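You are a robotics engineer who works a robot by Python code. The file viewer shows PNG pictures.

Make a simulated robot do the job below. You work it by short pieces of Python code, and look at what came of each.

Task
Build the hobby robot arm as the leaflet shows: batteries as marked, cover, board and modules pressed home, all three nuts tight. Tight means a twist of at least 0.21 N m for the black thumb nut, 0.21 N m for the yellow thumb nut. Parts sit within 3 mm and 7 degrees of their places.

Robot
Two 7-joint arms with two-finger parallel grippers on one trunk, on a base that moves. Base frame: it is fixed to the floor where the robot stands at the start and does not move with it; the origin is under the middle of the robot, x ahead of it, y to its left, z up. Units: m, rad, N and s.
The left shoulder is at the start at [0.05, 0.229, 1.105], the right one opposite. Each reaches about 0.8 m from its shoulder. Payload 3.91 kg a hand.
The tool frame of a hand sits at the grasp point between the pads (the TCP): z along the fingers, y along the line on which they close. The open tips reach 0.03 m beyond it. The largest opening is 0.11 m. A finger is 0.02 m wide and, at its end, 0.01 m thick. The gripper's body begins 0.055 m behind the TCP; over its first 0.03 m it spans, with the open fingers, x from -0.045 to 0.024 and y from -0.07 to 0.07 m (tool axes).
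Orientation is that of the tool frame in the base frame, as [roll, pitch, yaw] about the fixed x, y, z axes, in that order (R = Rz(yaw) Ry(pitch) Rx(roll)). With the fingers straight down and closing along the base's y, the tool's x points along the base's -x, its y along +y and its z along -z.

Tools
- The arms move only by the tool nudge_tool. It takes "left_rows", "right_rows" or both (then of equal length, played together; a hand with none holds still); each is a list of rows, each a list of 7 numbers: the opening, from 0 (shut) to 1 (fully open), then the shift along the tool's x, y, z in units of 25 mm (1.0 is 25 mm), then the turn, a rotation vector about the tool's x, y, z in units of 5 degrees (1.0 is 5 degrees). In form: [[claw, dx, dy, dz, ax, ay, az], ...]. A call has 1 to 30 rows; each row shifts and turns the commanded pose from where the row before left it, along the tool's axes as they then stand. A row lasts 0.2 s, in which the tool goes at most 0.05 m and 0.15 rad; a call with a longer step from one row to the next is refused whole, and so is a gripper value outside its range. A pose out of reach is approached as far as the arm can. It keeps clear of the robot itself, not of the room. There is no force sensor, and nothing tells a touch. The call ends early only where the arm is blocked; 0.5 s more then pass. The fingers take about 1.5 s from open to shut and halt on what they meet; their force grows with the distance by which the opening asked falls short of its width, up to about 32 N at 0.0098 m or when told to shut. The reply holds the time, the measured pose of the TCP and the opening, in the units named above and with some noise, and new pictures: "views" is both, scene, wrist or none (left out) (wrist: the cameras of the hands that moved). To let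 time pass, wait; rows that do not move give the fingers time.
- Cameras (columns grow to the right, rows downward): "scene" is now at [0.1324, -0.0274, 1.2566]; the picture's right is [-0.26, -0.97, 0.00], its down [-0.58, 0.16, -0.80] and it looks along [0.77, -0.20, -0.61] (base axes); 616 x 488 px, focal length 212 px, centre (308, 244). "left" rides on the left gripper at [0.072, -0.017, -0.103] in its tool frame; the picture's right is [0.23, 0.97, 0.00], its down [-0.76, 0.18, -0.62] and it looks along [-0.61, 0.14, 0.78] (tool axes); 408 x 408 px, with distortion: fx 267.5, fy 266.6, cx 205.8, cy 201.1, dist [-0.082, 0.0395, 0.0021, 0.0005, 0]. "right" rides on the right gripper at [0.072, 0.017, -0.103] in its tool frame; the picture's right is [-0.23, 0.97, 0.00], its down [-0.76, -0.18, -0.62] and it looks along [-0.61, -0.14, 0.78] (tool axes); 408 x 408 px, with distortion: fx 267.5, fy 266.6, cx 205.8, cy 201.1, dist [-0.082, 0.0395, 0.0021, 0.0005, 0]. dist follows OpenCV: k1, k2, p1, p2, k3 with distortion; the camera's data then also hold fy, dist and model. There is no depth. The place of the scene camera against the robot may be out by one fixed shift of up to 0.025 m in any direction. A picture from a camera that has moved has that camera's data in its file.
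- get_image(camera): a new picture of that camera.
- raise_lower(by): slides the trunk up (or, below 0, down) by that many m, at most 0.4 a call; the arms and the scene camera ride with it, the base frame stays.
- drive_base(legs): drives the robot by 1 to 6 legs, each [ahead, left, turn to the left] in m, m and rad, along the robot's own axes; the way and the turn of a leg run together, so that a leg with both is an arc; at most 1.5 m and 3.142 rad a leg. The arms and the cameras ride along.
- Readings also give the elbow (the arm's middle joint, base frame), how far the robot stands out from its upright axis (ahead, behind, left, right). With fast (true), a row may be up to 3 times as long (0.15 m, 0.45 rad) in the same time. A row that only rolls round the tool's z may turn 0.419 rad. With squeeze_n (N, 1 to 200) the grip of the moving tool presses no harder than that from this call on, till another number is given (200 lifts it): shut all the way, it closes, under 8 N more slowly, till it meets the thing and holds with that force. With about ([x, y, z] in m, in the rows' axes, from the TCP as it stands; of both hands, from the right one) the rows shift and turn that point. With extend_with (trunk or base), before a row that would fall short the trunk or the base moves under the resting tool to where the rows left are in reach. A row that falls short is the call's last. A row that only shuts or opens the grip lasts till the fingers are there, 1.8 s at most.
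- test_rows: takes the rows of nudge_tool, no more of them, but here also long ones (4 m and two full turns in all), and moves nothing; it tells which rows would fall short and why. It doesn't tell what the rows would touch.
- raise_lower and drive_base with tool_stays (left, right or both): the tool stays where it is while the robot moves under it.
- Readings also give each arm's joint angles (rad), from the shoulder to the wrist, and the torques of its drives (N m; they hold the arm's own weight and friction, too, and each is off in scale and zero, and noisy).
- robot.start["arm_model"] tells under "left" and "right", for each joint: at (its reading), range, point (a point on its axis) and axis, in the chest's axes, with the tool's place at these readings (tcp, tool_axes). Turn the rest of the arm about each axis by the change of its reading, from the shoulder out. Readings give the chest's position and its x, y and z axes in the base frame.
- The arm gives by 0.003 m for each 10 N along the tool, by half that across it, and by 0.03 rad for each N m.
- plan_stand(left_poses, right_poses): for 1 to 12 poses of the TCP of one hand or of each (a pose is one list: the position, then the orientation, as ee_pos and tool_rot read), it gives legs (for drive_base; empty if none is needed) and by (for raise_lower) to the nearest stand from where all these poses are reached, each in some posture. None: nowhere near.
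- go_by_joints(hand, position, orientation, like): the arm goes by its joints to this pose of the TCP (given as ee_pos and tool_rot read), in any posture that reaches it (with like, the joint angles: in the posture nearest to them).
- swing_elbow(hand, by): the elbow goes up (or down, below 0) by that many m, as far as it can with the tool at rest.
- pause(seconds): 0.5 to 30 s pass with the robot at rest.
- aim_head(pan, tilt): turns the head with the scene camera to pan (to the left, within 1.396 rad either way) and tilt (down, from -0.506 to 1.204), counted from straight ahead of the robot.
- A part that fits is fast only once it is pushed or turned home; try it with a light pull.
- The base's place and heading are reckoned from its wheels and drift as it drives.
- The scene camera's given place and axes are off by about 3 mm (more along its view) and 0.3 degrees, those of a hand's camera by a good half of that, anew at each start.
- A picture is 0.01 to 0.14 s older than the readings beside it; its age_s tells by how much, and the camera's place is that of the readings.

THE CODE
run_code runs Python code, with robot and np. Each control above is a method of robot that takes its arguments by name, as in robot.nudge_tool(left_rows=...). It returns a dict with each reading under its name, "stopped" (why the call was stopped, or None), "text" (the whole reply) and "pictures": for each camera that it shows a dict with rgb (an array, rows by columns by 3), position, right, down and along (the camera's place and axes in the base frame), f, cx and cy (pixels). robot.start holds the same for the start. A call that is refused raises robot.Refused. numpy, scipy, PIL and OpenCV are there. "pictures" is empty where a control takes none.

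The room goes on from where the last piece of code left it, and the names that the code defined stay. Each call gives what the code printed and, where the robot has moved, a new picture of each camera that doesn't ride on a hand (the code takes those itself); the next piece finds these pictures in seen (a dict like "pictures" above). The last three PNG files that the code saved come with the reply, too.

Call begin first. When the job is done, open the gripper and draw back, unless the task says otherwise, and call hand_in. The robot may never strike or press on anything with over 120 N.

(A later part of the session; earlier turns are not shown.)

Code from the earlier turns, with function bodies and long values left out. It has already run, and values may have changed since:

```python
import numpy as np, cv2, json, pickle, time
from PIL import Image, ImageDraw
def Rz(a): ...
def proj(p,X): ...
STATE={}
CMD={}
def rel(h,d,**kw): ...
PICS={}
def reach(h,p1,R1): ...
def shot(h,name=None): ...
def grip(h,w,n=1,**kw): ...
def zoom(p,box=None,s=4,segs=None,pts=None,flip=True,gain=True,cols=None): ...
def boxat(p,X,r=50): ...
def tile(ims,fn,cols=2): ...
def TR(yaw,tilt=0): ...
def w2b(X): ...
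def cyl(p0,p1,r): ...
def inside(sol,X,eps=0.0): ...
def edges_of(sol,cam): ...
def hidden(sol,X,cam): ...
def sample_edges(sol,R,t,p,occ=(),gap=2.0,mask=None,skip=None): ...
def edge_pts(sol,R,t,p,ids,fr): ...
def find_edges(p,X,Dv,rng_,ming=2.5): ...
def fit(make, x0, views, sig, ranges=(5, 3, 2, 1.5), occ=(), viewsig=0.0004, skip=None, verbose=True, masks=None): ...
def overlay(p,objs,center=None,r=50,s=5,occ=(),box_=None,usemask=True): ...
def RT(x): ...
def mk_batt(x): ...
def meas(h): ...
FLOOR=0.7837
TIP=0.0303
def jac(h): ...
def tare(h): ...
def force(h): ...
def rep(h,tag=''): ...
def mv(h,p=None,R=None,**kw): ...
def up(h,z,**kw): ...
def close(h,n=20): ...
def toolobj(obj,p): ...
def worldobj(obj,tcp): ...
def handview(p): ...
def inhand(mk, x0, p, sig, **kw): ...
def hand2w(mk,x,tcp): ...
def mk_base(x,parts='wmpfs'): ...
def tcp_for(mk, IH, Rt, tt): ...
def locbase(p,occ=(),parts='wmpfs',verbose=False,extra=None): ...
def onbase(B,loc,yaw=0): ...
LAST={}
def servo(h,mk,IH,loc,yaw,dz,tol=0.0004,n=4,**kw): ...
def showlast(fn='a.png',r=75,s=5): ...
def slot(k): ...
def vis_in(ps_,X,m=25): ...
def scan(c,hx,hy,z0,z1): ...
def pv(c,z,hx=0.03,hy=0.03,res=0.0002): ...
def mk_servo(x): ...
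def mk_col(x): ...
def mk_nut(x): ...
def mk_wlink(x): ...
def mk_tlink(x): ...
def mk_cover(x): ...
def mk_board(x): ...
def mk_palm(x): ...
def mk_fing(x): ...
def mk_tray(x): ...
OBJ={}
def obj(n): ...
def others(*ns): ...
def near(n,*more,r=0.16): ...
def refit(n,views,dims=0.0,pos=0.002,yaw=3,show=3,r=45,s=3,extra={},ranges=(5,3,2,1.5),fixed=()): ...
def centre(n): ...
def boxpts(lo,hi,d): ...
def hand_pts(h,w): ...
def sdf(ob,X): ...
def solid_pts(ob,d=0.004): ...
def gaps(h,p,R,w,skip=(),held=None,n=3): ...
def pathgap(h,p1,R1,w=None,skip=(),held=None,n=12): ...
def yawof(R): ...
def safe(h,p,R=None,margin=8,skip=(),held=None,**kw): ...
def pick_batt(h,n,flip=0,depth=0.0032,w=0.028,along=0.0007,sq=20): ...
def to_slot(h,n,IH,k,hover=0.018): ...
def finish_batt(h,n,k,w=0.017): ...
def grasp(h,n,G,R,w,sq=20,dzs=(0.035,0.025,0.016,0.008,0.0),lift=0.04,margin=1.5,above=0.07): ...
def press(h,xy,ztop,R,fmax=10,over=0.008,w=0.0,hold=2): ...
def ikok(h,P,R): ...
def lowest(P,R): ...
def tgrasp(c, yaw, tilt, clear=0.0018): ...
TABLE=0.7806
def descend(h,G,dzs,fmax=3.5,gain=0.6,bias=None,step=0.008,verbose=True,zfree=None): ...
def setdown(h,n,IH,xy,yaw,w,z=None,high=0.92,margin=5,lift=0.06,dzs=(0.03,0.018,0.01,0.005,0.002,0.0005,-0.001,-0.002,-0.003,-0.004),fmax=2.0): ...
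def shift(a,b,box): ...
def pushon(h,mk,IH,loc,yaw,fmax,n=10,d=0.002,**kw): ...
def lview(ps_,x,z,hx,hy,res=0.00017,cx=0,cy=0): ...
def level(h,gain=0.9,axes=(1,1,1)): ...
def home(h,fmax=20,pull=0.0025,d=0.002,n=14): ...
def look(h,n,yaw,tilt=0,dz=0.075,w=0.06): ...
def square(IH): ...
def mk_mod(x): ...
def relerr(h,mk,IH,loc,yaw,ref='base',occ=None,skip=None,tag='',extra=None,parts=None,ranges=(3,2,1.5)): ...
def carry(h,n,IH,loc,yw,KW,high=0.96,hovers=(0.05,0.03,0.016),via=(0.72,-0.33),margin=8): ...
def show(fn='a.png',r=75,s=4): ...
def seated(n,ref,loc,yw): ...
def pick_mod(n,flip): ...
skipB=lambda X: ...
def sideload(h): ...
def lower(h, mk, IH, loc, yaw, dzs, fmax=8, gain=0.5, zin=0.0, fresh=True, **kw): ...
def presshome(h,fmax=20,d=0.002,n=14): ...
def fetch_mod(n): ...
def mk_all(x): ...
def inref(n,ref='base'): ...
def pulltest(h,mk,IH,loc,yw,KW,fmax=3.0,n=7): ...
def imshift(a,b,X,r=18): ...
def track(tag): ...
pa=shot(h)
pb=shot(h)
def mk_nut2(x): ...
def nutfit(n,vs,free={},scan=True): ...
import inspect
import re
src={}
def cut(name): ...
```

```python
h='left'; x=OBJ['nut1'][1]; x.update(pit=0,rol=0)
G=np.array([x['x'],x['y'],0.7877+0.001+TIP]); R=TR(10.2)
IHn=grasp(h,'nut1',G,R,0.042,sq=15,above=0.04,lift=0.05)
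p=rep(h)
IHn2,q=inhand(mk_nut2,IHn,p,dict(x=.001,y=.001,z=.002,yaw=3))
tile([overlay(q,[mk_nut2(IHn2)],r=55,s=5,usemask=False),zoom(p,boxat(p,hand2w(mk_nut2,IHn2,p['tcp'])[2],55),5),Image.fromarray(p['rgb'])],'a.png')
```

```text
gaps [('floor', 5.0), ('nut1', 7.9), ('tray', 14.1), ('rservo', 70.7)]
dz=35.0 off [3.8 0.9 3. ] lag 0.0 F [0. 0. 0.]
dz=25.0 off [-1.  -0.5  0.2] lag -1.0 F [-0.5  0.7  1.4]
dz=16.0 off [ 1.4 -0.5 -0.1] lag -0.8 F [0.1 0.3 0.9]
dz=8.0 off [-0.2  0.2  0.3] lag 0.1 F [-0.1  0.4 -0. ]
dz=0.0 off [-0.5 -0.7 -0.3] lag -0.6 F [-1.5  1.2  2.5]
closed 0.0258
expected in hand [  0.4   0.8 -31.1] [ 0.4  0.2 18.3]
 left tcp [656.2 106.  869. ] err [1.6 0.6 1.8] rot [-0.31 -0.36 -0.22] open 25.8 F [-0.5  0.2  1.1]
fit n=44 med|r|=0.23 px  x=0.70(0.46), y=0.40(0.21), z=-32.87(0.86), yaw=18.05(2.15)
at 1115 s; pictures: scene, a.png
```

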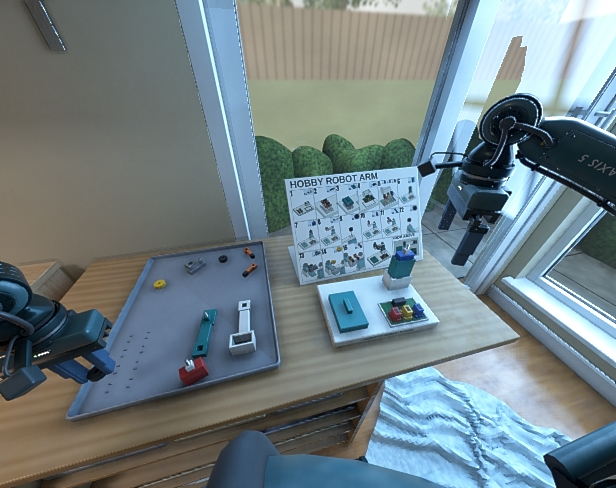

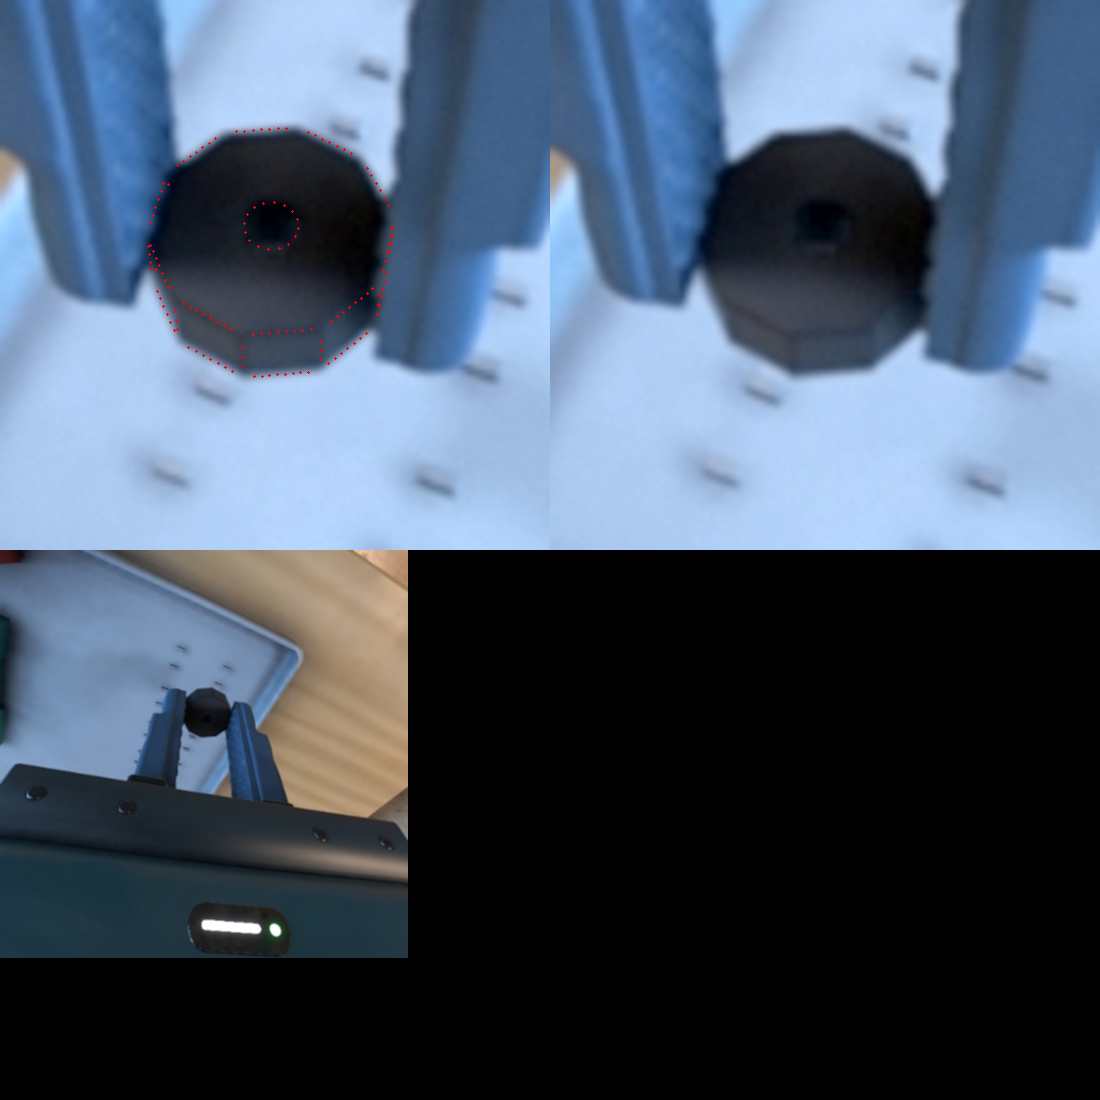

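```python
IHn2=dict(IHn2,y=0,pit=0,rol=0,yaw=18)
n='nut1'; mk=mk_nut2
# left tool yaw -30 => nut yaw -12
P,R=tcp_for(mk,IHn2,Rz(-12),[0.70,-0.265,TABLE]); print(P,yawof(R),gaps(h,P,R,0.042,skip=(n,),held=(mk,IHn2),n=5),reach(h,P,R))
up(h,0.92); safe(h,[P[0],P[1],0.92],R,skip=(n,),held=(mk,IHn2),margin=5)
pp=descend(h,P,(0.05,0.03,0.018,0.011,0.007,0.005,0.0035,0.002,0.0005,-0.001,-0.002,-0.003),fmax=2.0,gain=0.4,step=0.012,zfree=0.006)
_,Ro,to=hand2w(mk,IHn2,pp[-1]['tcp']); print(to)
p=pp[-1]; tile([zoom(p,boxat(p,to,55),5),Image.fromarray(p['rgb'])],'a.png')
```

```text
[ 0.6994 -0.2647  0.8135] -29.999999999999996 [('floor', -3.1), ('tray', 16.2), ('base', 31.1), ('cover', 42.8), ('wlink', 62.6)] True
dz=50.0 off [ 0.9 -0.4  2. ] lag 0.0 F [0. 0. 0.]
dz=30.0 off [2.4 0.9 0.6] lag -0.6 F [-0.3  0.3 -0.9]
dz=18.0 off [ 1.2 -0.   1. ] lag 0.4 F [-1.   0.8  0.3]
dz=11.0 off [0.4 0.4 0.8] lag 0.3 F [-0.1 -0.4 -0.3]
dz=7.0 off [0.6 0.7 0.6] lag 0.3 F [ 0.3 -0.6 -1.2]
dz=5.0 off [ 0.1 -1.1  0.4] lag 0.3 F [-0.8 -0.3 -0.6]
dz=3.5 off [-0.1 -0.1  0.2] lag 0.1 F [-0.3 -0.5 -1.2]
dz=2.0 off [-0.1 -1.9 -0. ] lag -0.1 F [-0.3 -0.3 -0.7]
dz=0.5 off [-0.  -1.9  1.2] lag 1.1 F [-0.6  0.  -2. ]
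CONTACT
[ 0.7001 -0.2669  0.7823]
at 1126 s; pictures: scene, a.png
```

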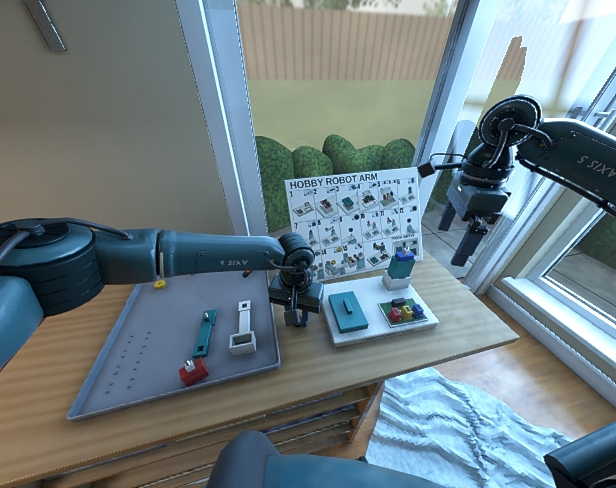

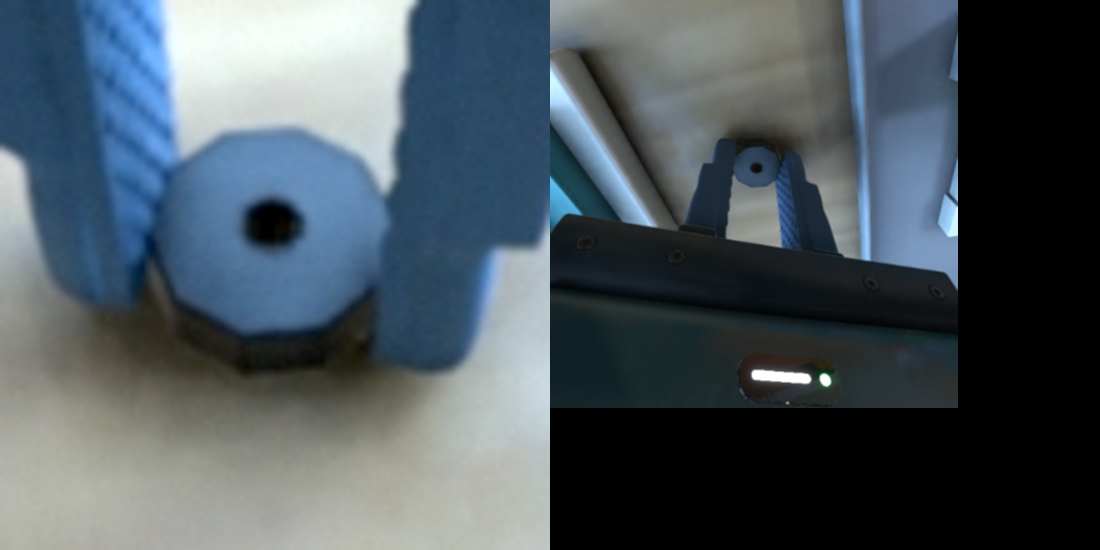

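```python
rel(h,[0,0,-0.001],quiet=True,hold=1); p=rep(h)
rel(h,[0,0,-0.001],quiet=True,hold=1); p=rep(h)
_,Ro,to=hand2w(mk,IHn2,p['tcp']); print(to)
if to[2]>0.781:
    rel(h,[0,0,0.002],quiet=True); grip(h,0.042,2); up(h,CMD[h][0][2]+0.02,step=0.01); pa=shot(h); up(h,CMD[h][0][2]+0.04); pb=shot(h)
    OBJ[n]=(mk,dict(OBJ[n][1],x=to[0],y=to[1],z=to[2],yaw=np.degrees(np.arctan2(Ro[1,0],Ro[0,0]))))
    tile(nutfit(n,[pa,pb],free=dict(z=.002,h=.001),scan=False)+[zoom(pa,boxat(pa,centre(n),40),5)],'a.png',3)
```

```text
left tcp [ 699.4 -266.2  815.2] err [ 2.2 -0.9  4.2] rot [-0.15 -0.31  0.01] open 25.8 F [-0.5  0.6 -4.9]
 left tcp [ 699.2 -265.9  815.2] err [ 2.  -0.6  5.3] rot [-0.09 -0.25 -0.04] open 25.8 F [-0.   1.2 -6.2]
[ 0.7    -0.2663  0.7824]
fit n=172 med|r|=0.16 px  x=700.55(0.42), y=-264.72(0.31), yaw=-10.83(1.51), z=782.15(1.02), h=10.54(0.47)
at 1130 s; pictures: scene, a.png
```

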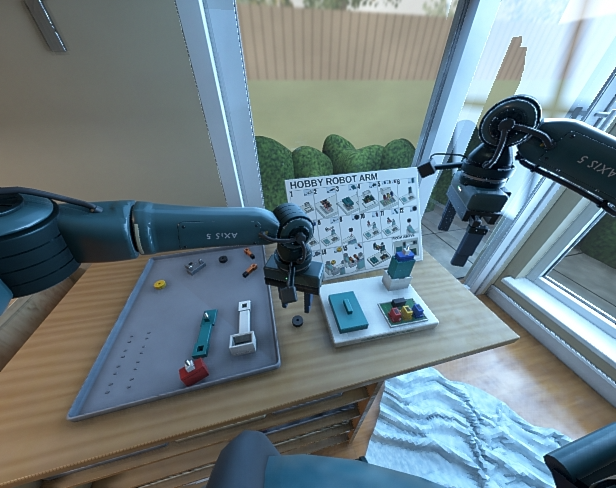

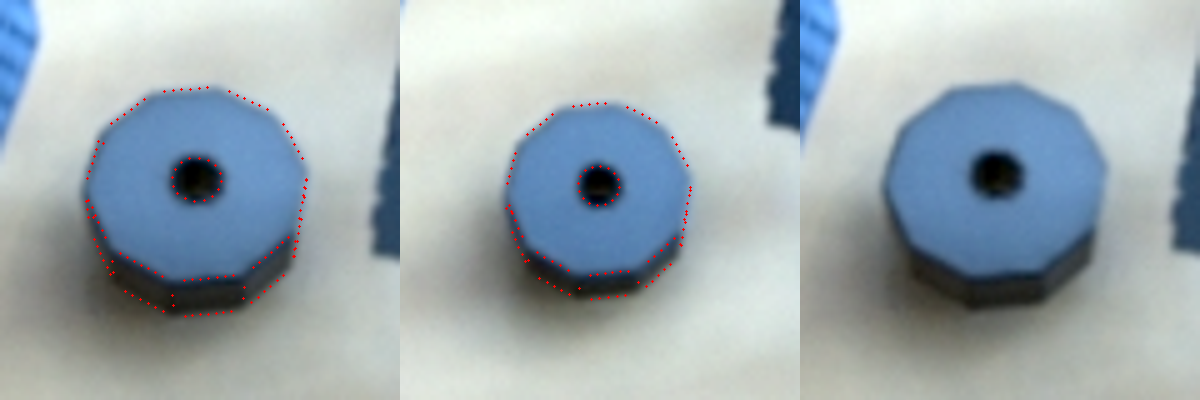

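```python
up('left',0.95); safe('left',[0.74,0.10,0.99],TR(100))
h='right'; print(STATE['right_joint angles'])
x=OBJ['wlink'][1]; grip(h,0.05)
safe(h,[0.68,-0.33,1.0],TR(-150))
hub=np.array([x['x'],x['y'],x['z']]); R=TR(x['yaw'])
print(gaps(h,hub+[0,0,0.002+TIP],R,0.046,n=4),reach(h,hub+[0,0,0.002+TIP],R))
safe(h,hub+[-0.03,0,0.12],R); pa=shot(h)
safe(h,hub+[0,0,0.085],R); pb=shot(h); print(STATE['right_joint angles'])
tile(refit('wlink',[pa,pb],r=110,s=3,show=2),'a.png')
```

```text
[1.449, 1.311, -1.107, 1.904, -1.489, 1.916, -0.436]
[('floor', 2.0), ('wlink', 8.9), ('tray', 27.4), ('tlink', 33.6)] True
[1.463, -0.017, -1.576, 1.098, -1.66, 1.527, 1.159]
wlink 2 fit n=577 med|r|=0.20 px  x=773.21(0.30), y=-141.20(0.29), yaw=177.80(0.08)
at 1142 s; pictures: scene, a.png
```

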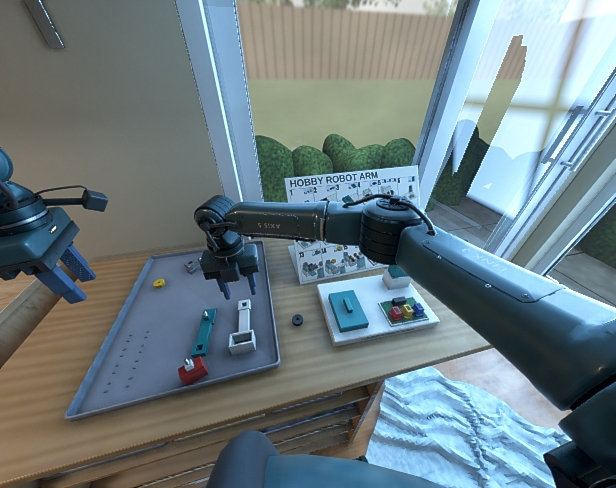

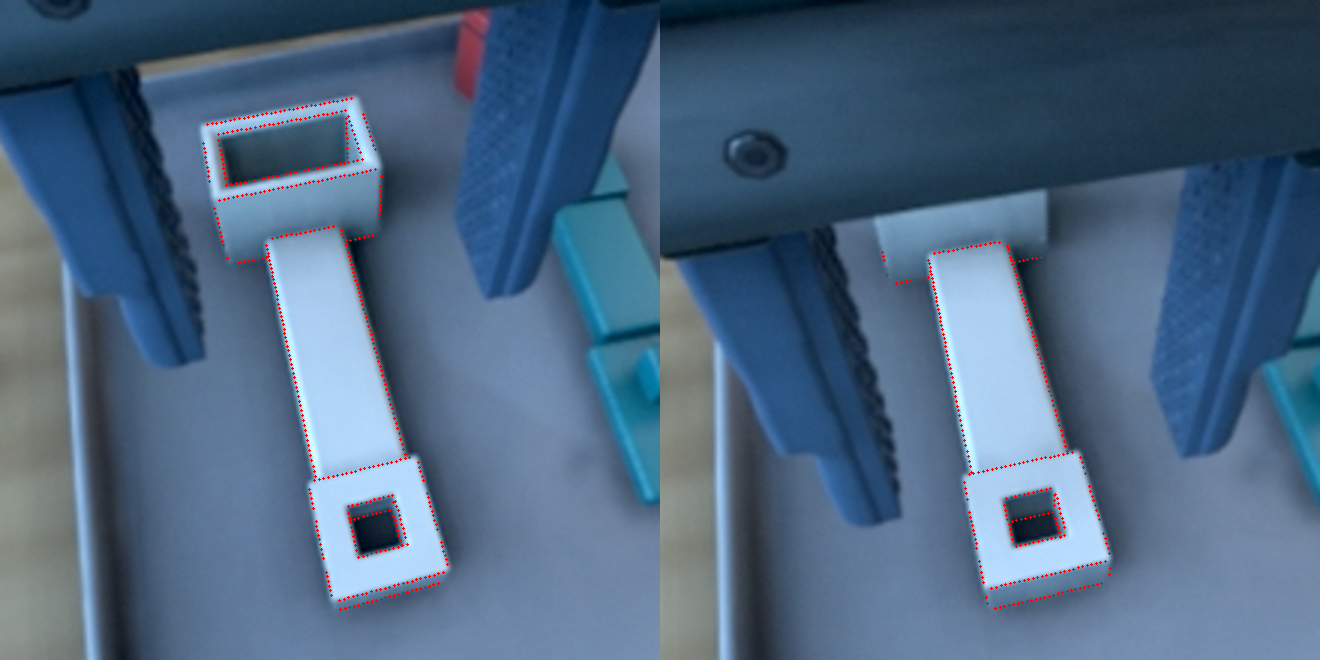

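```python
x=OBJ['wlink'][1]; R=TR(x['yaw']); hub=np.array([x['x'],x['y'],x['z']])
G=hub+Rz(x['yaw'])@[0.002,0,0.002+TIP]
IHw=grasp(h,'wlink',G,R,0.044,sq=30,above=0.045,lift=0.05)
p=rep(h)
IHw2,q=inhand(mk_wlink,IHw,p,dict(x=.001,y=.001,z=.001,yaw=1,pit=1.5,rol=1))
tile([overlay(q,[mk_wlink(IHw2)],r=90,s=4,usemask=True),Image.fromarray(p['rgb'])],'a.png')
```

```text
gaps [('floor', 2.0), ('wlink', 7.9), ('tray', 28.4), ('tlink', 34.6)]
dz=35.0 off [ 3.2  1.2 -4.2] lag 0.0 F [0. 0. 0.]
dz=25.0 off [ 2.   0.9 -0.8] lag 0.9 F [0.1 0.2 0.4]
dz=16.0 off [ 0.8 -0.6 -1.1] lag -0.3 F [-0.1 -0.3 -0.1]
dz=8.0 off [-0.3  0.5 -0.6] lag -0.2 F [ 0.2 -0.3 -0.6]
dz=0.0 off [-0.1 -1.5  0.6] lag 0.7 F [ 0.4  0.2 -0.9]
closed 0.027
expected in hand [ -2.3  -1.6 -32.7] [-0.3  0.5  0.3]
 right tcp [ 770.6 -141.8  866.6] err [ 3.   0.5 -3.4] rot [-0.27  0.49 -0.34] open 27.0 F [-0.2 -1.1  1.3]
fit n=145 med|r|=0.22 px  x=-2.27(0.34), y=0.07(0.19), z=-33.25(0.57), yaw=0.24(0.31), pit=0.63(0.65), rol=0.11(0.75)
at 1149 s; pictures: scene, a.png
```

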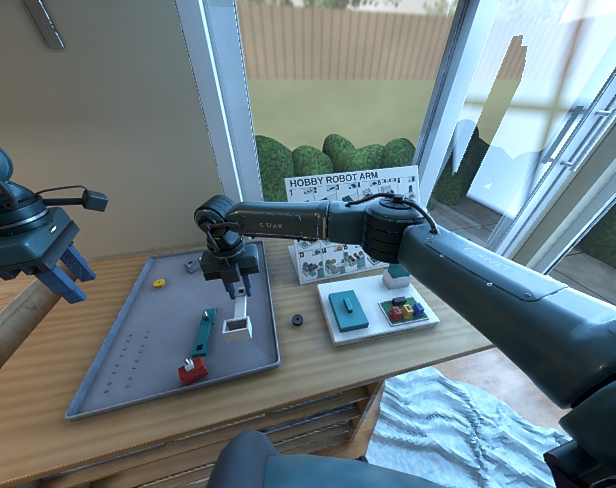

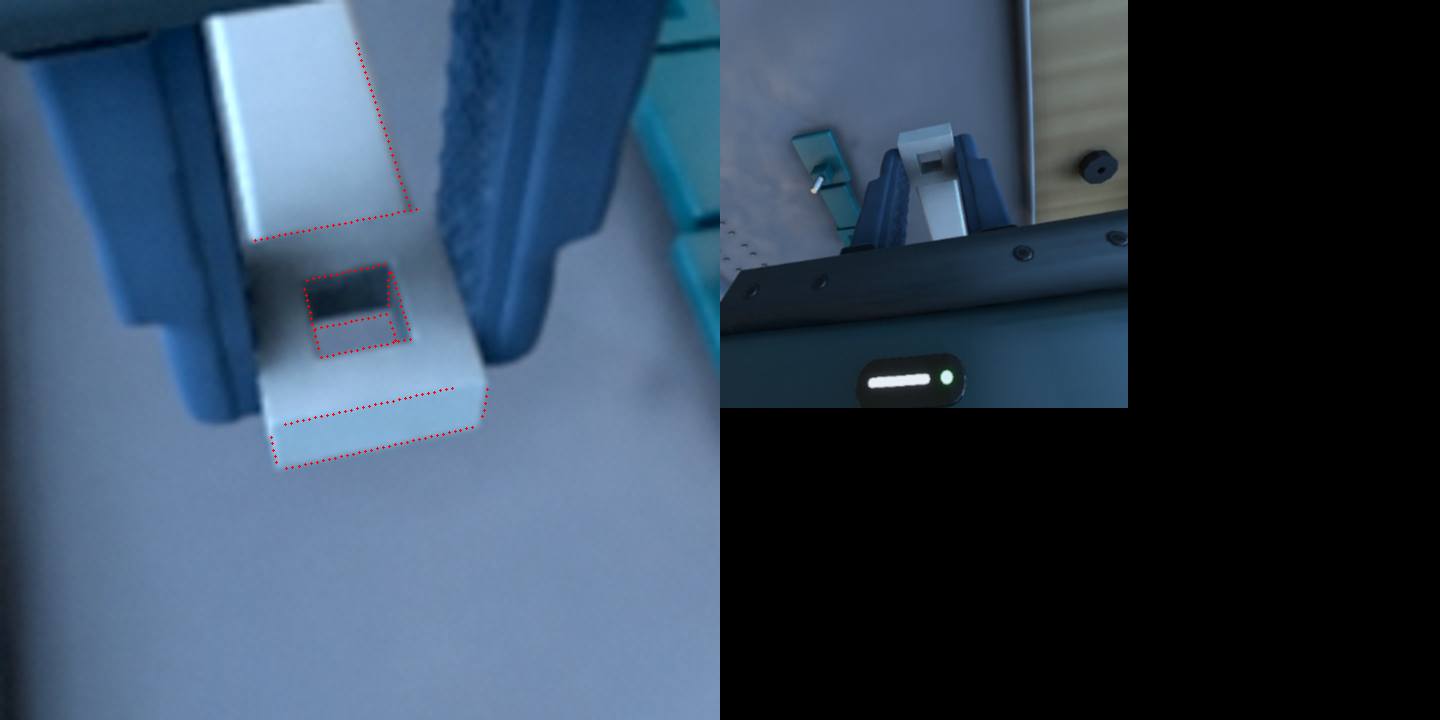

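```python
IHw3=dict(square(IHw2),z=-0.0330)
def shifted(sol,d):
    d=np.array(d,float); return [(s[0],s[1]+d,s[2]+d)+tuple(s[3:]) for s in sol]
KW=dict(ref='bservo',extra=shifted(obj('col')[0],[0,0,0.8055-0.8737]),occ=[obj('base')])
loc=(0,0,0.0424)
carry(h,'wlink',IHw3,loc,0,KW,high=1.02,hovers=(0.065,0.048,0.036),via=(0.72,-0.36))
print(STATE['right_joint angles'])
show(r=90)
```

```text
target [ 0.7332 -0.5481  0.9491] 86.4 [('bservo', 7.4), ('col', 17.8), ('base', 74.4), ('board', 99.2)]
 part-target [ 2.69  2.14 64.59] deg [-0.25  0.38 -0.1 ] | ref d 0.6 -0.3 -0.0 -0.00 | tcp-cmd [ 3.7  1.8 -0.5] F [ 0.9 -0.6 -3. ]
 part-target [ 0.86  0.9  47.05] deg [-0.28  0.41 -0.12] | ref d 0.3 0.3 0.0 -0.00 | tcp-cmd [ 2.9  2.3 -1.2] F [ 0.4 -0.6 -0.8]
 part-target [ 0.85 -0.01 36.05] deg [-0.28  0.37 -0.06] | ref d -0.4 0.3 0.1 0.01 | tcp-cmd [ 2.5  1.8 -0.6] F [ 0.5 -0.6 -2.5]
 part-target [ 0.71  0.04 36.27] deg [-0.29  0.38 -0.07] | ref d -0.5 0.4 0.0 0.02 | tcp-cmd [ 2.5  2.1 -0.4] F [ 0.5 -0.5 -2. ]
[1.698, 1.103, -1.529, 1.679, -1.497, 1.726, 2.217]
at 1159 s; pictures: scene, a.png
```

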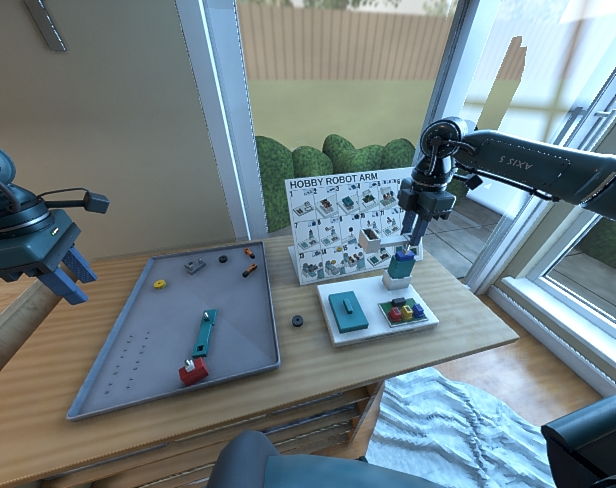

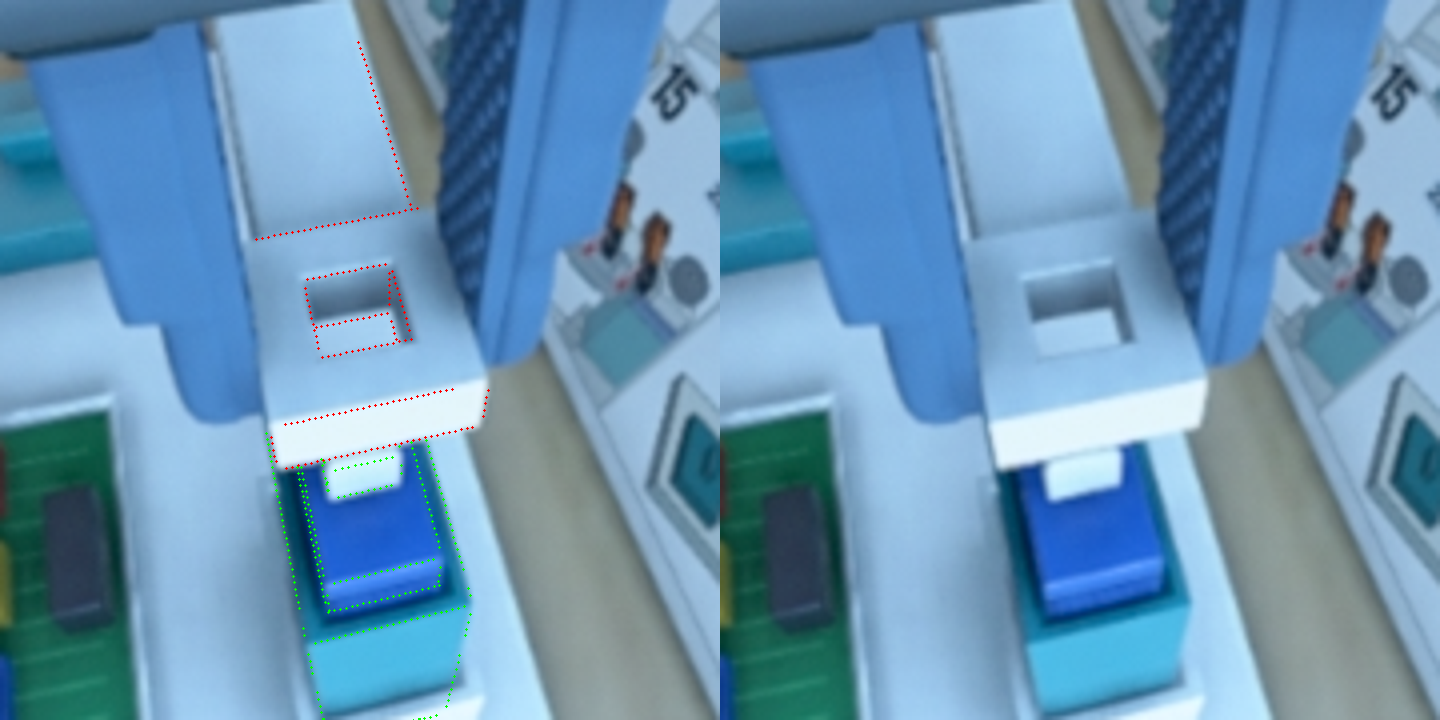

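```python
e=lower(h,mk_wlink,IHw3,loc,0,[0.028,0.021,0.016,0.0135,0.012,0.0105,0.009,0.007],fmax=4,zin=0.0115,**KW)
show(r=70,s=5)
```

```text
part-target [ 0.7   0.04 36.28] deg [-0.29  0.38 -0.08] | ref d -0.4 0.4 0.0 0.02 | tcp-cmd [ 2.5  2.1 -0.4] F [ 0.5 -0.5 -2. ]
dz=28.0 part-target [-0.15 -0.31 27.31] deg [-0.24  0.46 -0.1 ] | ref d 0.1 0.7 -0.1 0.01 | tcp-cmd [ 2.6  2.  -1.2] F [ 0.1 -0.1 -0.6]
dz=21.0 part-target [-0.65 -0.02 20.13] deg [-0.27  0.37 -0.15] | ref d -0.7 0.3 -0.1 0.00 | tcp-cmd [ 1.3  2.  -1.4] F [ 0.3  0.2 -1.1]
dz=16.0 part-target [-0.59  0.18 14.37] deg [-0.27  0.45 -0.12] | ref d 0.3 -0.6 -0.2 0.00 | tcp-cmd [ 2.1  1.3 -2.3] F [-0.1  0.  -0.5]
dz=13.5 part-target [ 0.4  -0.09 11.95] deg [-0.27  0.35 -0.17] | ref d 0.2 -0.4 -0.0 0.01 | tcp-cmd [ 2.6  1.2 -2. ] F [-0.   0.1 -0.7]
dz=12.0 part-target [ 0.46  0.16 10.11] deg [-0.25  0.3  -0.14] | ref d -0.0 -0.1 -0.1 -0.00 | tcp-cmd [ 2.6  1.8 -2.5] F [ 0.4 -0.4 -0.5]
dz=10.5 part-target [0.29 0.2  9.35] deg [-0.2   0.35 -0.11] | ref d -0.0 -0.3 -0.2 -0.01 | tcp-cmd [ 2.5  1.6 -1.8] F [-0.1 -0.4 -1.1]
dz=9.0 part-target [-0.27  0.32  7.64] deg [-0.28  0.34 -0.12] | ref d 0.5 0.6 -0.1 -0.01 | tcp-cmd [ 2.4  2.6 -1.9] F [-0.2 -0.3 -0.1]
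dz=7.0 part-target [-0.22  0.03  6.19] deg [-0.28  0.32 -0.12] | ref d 0.2 0.2 -0.1 -0.00 | tcp-cmd [ 2.1  2.  -1.3] F [ 0.1 -0.3 -0.9]
at 1164 s; pictures: scene, a.png
```

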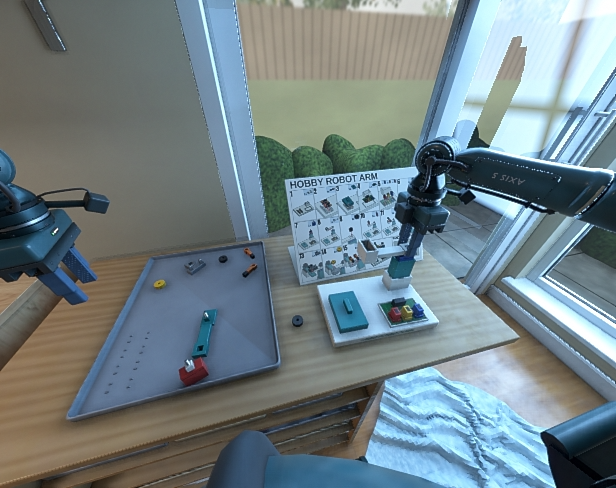

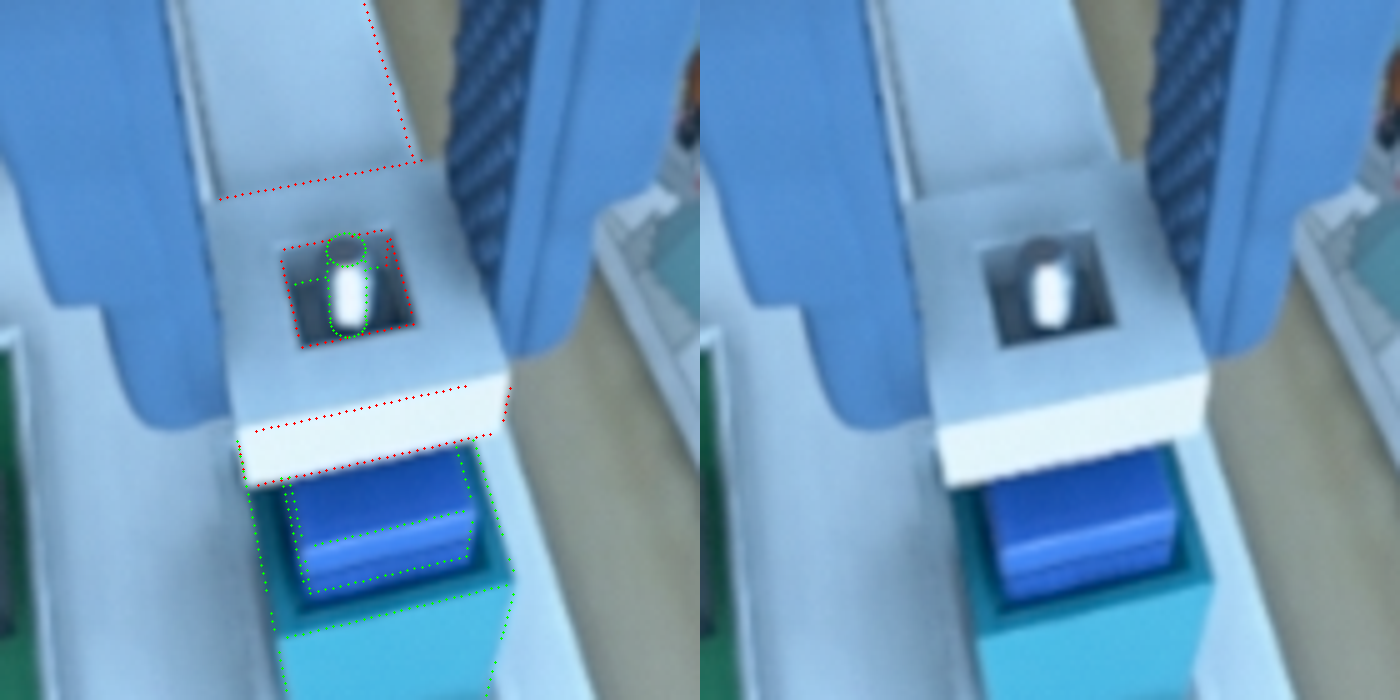

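```python
e=lower(h,mk_wlink,IHw3,loc,0,[0.005,0.003,0.0015,0.0,-0.0015,-0.003,-0.0045,-0.006],fmax=7,zin=0.0115,fresh=False,**KW)
show(r=70,s=5)
```

```text
part-target [-0.21  0.03  6.2 ] deg [-0.28  0.32 -0.13] | ref d 0.1 0.2 -0.1 0.00 | tcp-cmd [ 2.1  2.  -1.3] F [ 0.1 -0.3 -0.9]
dz=5.0 part-target [-0.49 -0.    4.49] deg [-0.24  0.32 -0.1 ] | ref d -0.6 0.1 -0.2 0.00 | tcp-cmd [ 1.1  1.8 -1.1] F [-0.3 -0.4 -0.6]
dz=3.0 part-target [-0.38  0.13  2.12] deg [-0.27  0.33 -0.12] | ref d -0.6 1.0 -0.1 -0.00 | tcp-cmd [ 1.2  2.9 -1.4] F [-0.3 -0.6 -1.1]
dz=1.5 part-target [-0.31  0.18  0.86] deg [-0.27  0.36 -0.15] | ref d -0.7 -0.3 -0.2 -0.00 | tcp-cmd [ 1.2  1.6 -1.3] F [-0.7 -0.5 -1.2]
dz=0.0 part-target [-0.35 -0.13  0.44] deg [-0.23  0.31 -0.15] | ref d -0.2 0.9 -0.0 0.01 | tcp-cmd [1.6 2.5 0. ] F [-0.  -0.7 -0.8]
dz=-1.5 part-target [-0.27 -0.08  0.16] deg [-0.16  0.19 -0.14] | ref d -0.0 1.1 -0.1 -0.00 | tcp-cmd [1.8 2.7 1.2] F [-1.2 -0.5 -1.8]
dz=-3.0 part-target [-0.27  0.06 -0.35] deg [-0.19  0.1  -0.11] | ref d 0.8 1.2 0.0 -0.01 | tcp-cmd [2.6 3.  2.2] F [ 0.1 -0.4 -5.3]
dz=-4.5 part-target [-0.22  0.2  -0.78] deg [ 0.04  0.01 -0.1 ] | ref d -0.1 0.4 -0.1 -0.01 | tcp-cmd [1.7 2.2 3.2] F [-0.6 -1.3 -7.6]
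at 1168 s; pictures: scene, a.png
```

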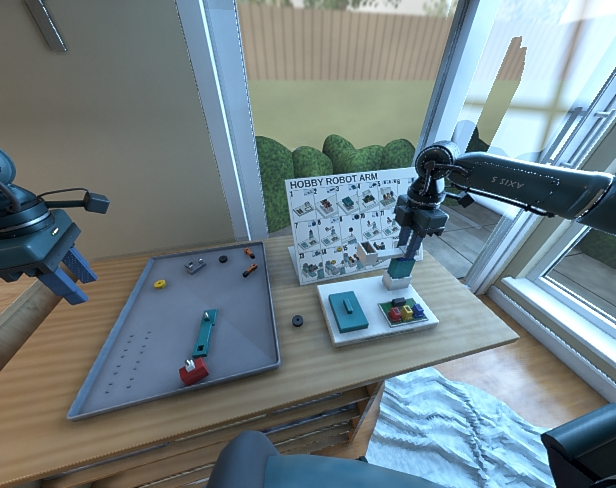

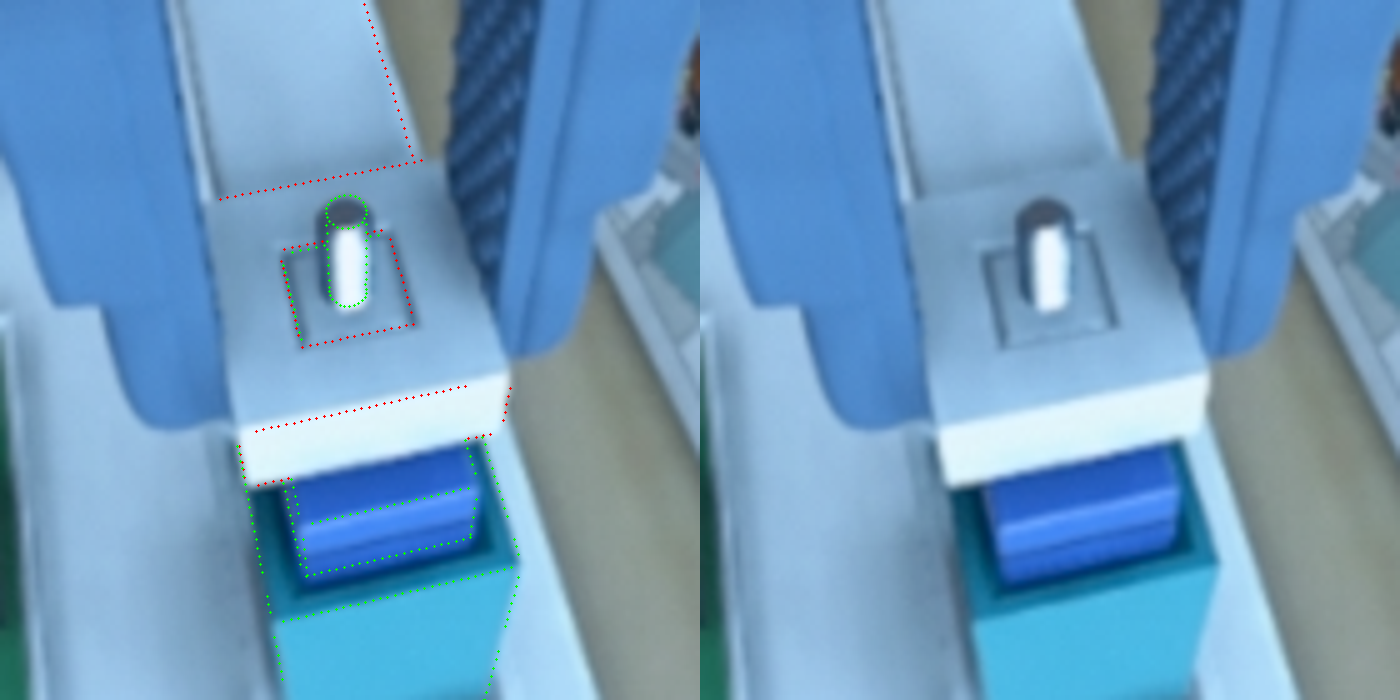

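```python
z0=presshome(h,13,n=4)
e,a=relerr(h,mk_wlink,IHw3,loc,0,**KW)
rel(h,[0,0,0.0005],quiet=True)
grip(h,0.031,2); p1=shot(h); grip(h,0.044,2); p2=shot(h)
seated('wlink','bservo',(0,0,0.0424-0.0004),0)
up(h,CMD[h][0][2]+0.03,step=0.01); pa=shot(h); up(h,CMD[h][0][2]+0.03); pb=shot(h)
ims=refit('wlink',[pa,pb],r=90,s=3,show=2,extra=dict(z=.001,pit=1.5,rol=1))
tile(ims,'a.png')
```

```text
push cmd 943.0 z 948.1 F [  0.2  -1.5 -11.3]
push cmd 941.0 z 947.2 F [  0.8  -0.5 -15.3]
unloaded F [ 0.1 -0.1 -7.9]
 part-target [ 0.01  0.47 -1.44] deg [-0.    0.08 -0.14] | ref d 0.2 0.5 -0.2 -0.01 | tcp-cmd [2.3 2.5 1.8] F [ 0.1 -0.1 -7.9]
wlink 2 fit n=360 med|r|=0.39 px  x=733.49(0.32), y=-549.45(0.39), yaw=85.80(0.13), z=915.43(0.62), pit=2.37(0.25), rol=-0.61(0.59)
at 1175 s; pictures: scene, a.png
```

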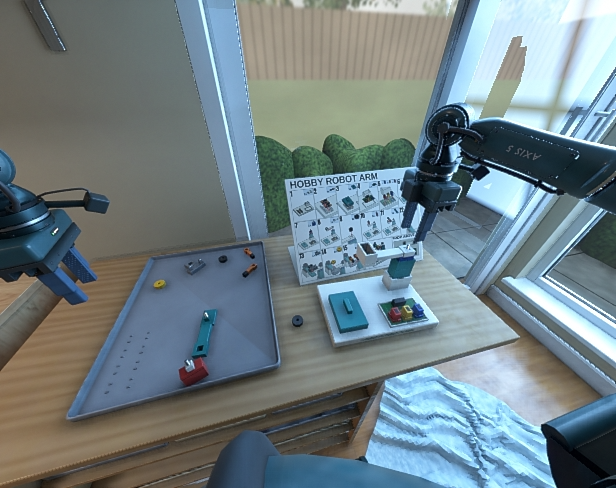

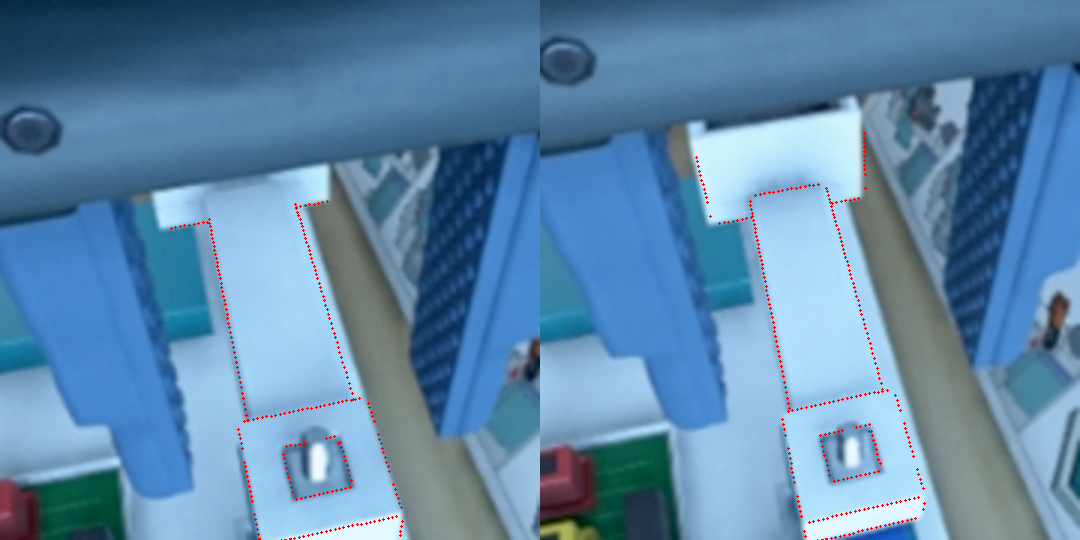

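```python
up(h,1.03); safe(h,[0.68,-0.40,1.03],TR(-150)); safe(h,[0.70,-0.29,0.98],TR(-28.8))
x=OBJ['nut1'][1]; c=np.array([x['x'],x['y'],TABLE])
safe(h,c+[0,0,0.10],TR(-28.8)); pa=shot(h); mv(h,c+[0,0,0.075]); pb=shot(h)
tile(nutfit('nut1',[pa,pb],free=dict(z=.001),scan=False),'a.png'); print(STATE['right_joint angles'])
top=np.array([0.7332,-0.5498,0.9285+0.0025+TIP])
for yw in range(20,-320,-30): print(yw,gaps(h,top,TR(yw),0.04,skip=('nut1',),n=4),ikok(h,top,TR(yw)))
```

```text
fit n=162 med|r|=0.19 px  x=699.87(0.34), y=-265.54(0.33), yaw=-11.29(1.78), z=781.86(0.69)
[1.393, 0.461, -1.548, 1.758, -1.737, 1.55, -1.337]
20 [('wlink', 2.7), ('bservo', 12.1), ('col', 29.9), ('base', 86.6)] (True, array([ 2.0425,  1.0866, -2.0431,  1.6978, -1.3651,  1.4972, -2.9402]))
-10 [('wlink', 4.7), ('bservo', 13.2), ('col', 29.9), ('base', 86.6)] (True, array([ 2.0631,  1.0815, -2.0713,  1.6977, -1.3553,  1.4861, -2.419 ]))
-40 [('wlink', 2.2), ('bservo', 11.4), ('col', 29.9), ('base', 86.6)] (True, array([ 2.0867,  1.0751, -2.1038,  1.6977, -1.3437,  1.4732, -1.8983]))
-70 [('wlink', 2.7), ('bservo', 12.1), ('col', 29.9), ('base', 86.6)] (True, array([ 2.1145,  1.0668, -2.1425,  1.6976, -1.3296,  1.4575, -1.3785]))
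-100 [('wlink', 4.9), ('bservo', 13.5), ('col', 30.2), ('base', 86.6)] (True, array([ 2.1487,  1.0555, -2.1907,  1.6975, -1.3113,  1.4374, -0.8602]))
-130 [('wlink', 1.9), ('bservo', 11.7), ('col', 29.9), ('base', 86.6)] (True, array([ 2.1946,  1.038 , -2.2569,  1.6975, -1.2847,  1.4087, -0.3447]))
-160 [('wlink', 2.7), ('bservo', 12.1), ('col', 29.9), ('base', 86.6)] (True, array([ 2.1056,  1.0696, -2.1301,  1.6975, -1.3342,  1.4626,  0.1934]))
-190 [('wlink', 4.7), ('bservo', 13.2), ('col', 29.9), ('base', 86.6)] (True, array([ 2.3594,  0.9419, -2.5152,  1.6977, -1.1584,  1.2811,  0.6548]))
-220 [('wlink', 2.2), ('bservo', 11.4), ('col', 29.9), ('base', 86.6)] (True, array([ 2.3596,  0.9417, -2.5156,  1.6977, -1.1581,  1.2808,  1.1783]))
-250 [('wlink', 2.7), ('bservo', 12.1), ('col', 29.9), ('base', 86.6)] (True, array([ 2.1744,  1.0463, -2.2275,  1.6977, -1.2969,  1.4217,  1.7535]))
-280 [('wlink', 4.9), ('bservo', 13.5), ('col', 30.2), ('base', 86.6)] (True, array([ 2.235 ,  1.02  , -2.3166,  1.6978, -1.2592,  1.3816,  2.2649]))
-310 [('wlink', 1.9), ('bservo', 11.7), ('col', 29.9), ('base', 86.6)] (True, array([ 2.3576,  0.9434, -2.512 ,  1.6979, -1.1603,  1.2828,  2.7502]))
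at 1187 s; pictures: scene, a.png
```

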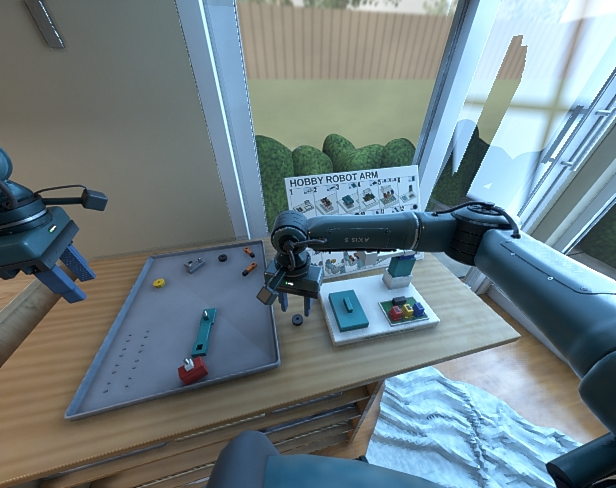

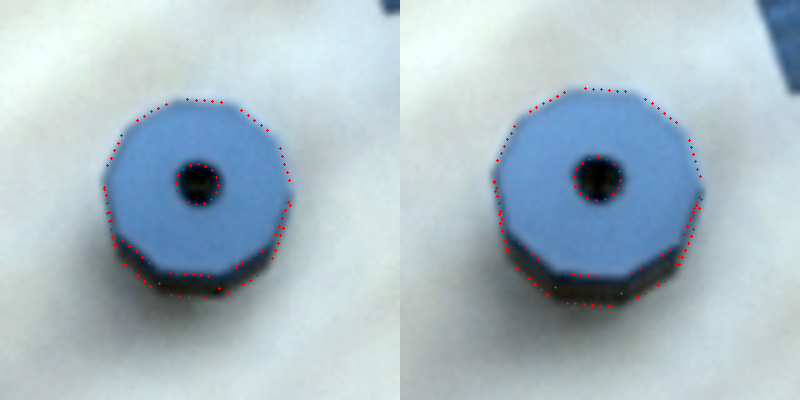

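```python
x=OBJ['nut1'][1]; x.update(z=TABLE+0.0013,h=0.0105)
G=np.array([x['x']+0.0003,x['y']+0.0003,TABLE+0.0033+TIP]); R=TR(x['yaw']-18)
IHn=grasp(h,'nut1',G,R,0.040,sq=25,above=0.04,lift=0.04,dzs=(0.028,0.018,0.01,0.004,0.0))
p=rep(h); up(h,0.9); p2=rep(h)
IHn2,q=inhand(mk_nut2,IHn,[p,p2],dict(x=.001,y=.001,z=.001,yaw=3))
IHn3,q=inhand(mk_nut2,dict(IHn,y=0,pit=0,rol=0,yaw=18),[p,p2],dict(x=.001))
tile([overlay(q,[mk_nut2(IHn2)],r=45,s=6,usemask=False),overlay(q,[mk_nut2(IHn3)],r=45,s=6,usemask=False)],'a.png')
```

```text
gaps [('floor', 0.2), ('nut1', 6.5), ('tray', 17.6), ('base', 31.4)]
dz=28.0 off [ 2.6  1.5 -3. ] lag 0.0 F [0. 0. 0.]
dz=18.0 off [ 1.3  1.5 -2.1] lag -0.9 F [ 0.1 -0.1 -0.3]
dz=10.0 off [ 0.5 -1.6 -2.1] lag -1.7 F [-1.1 -0.9  1.5]
dz=4.0 off [ 0.8 -0.2 -0.4] lag -0.5 F [-0.1  0.2 -0.3]
dz=0.0 off [ 0.4 -0.1  0.9] lag 1.1 F [-0.2 -0.  -0.2]
closed 0.0256
expected in hand [ -0.4  -0.3 -33. ] [ 0.3 -0.2 18.5]
 right tcp [ 700.9 -264.3  856.1] err [ 3.9  1.8 -2.1] rot [-0.27  0.23 -0.46] open 25.6 F [-0.4 -0.7  1.2]
 right tcp [ 700.2 -265.1  897.3] err [ 3.2  1.  -2.7] rot [-0.26  0.28 -0.47] open 25.6 F [ 0.4 -0.9 -0.2]
fit n=138 med|r|=0.20 px  x=0.10(0.29), y=-0.27(0.11), z=-32.64(0.53), yaw=19.68(1.64)
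fit n=137 med|r|=0.25 px  x=0.30(0.08)
at 1195 s; pictures: scene, a.png
```

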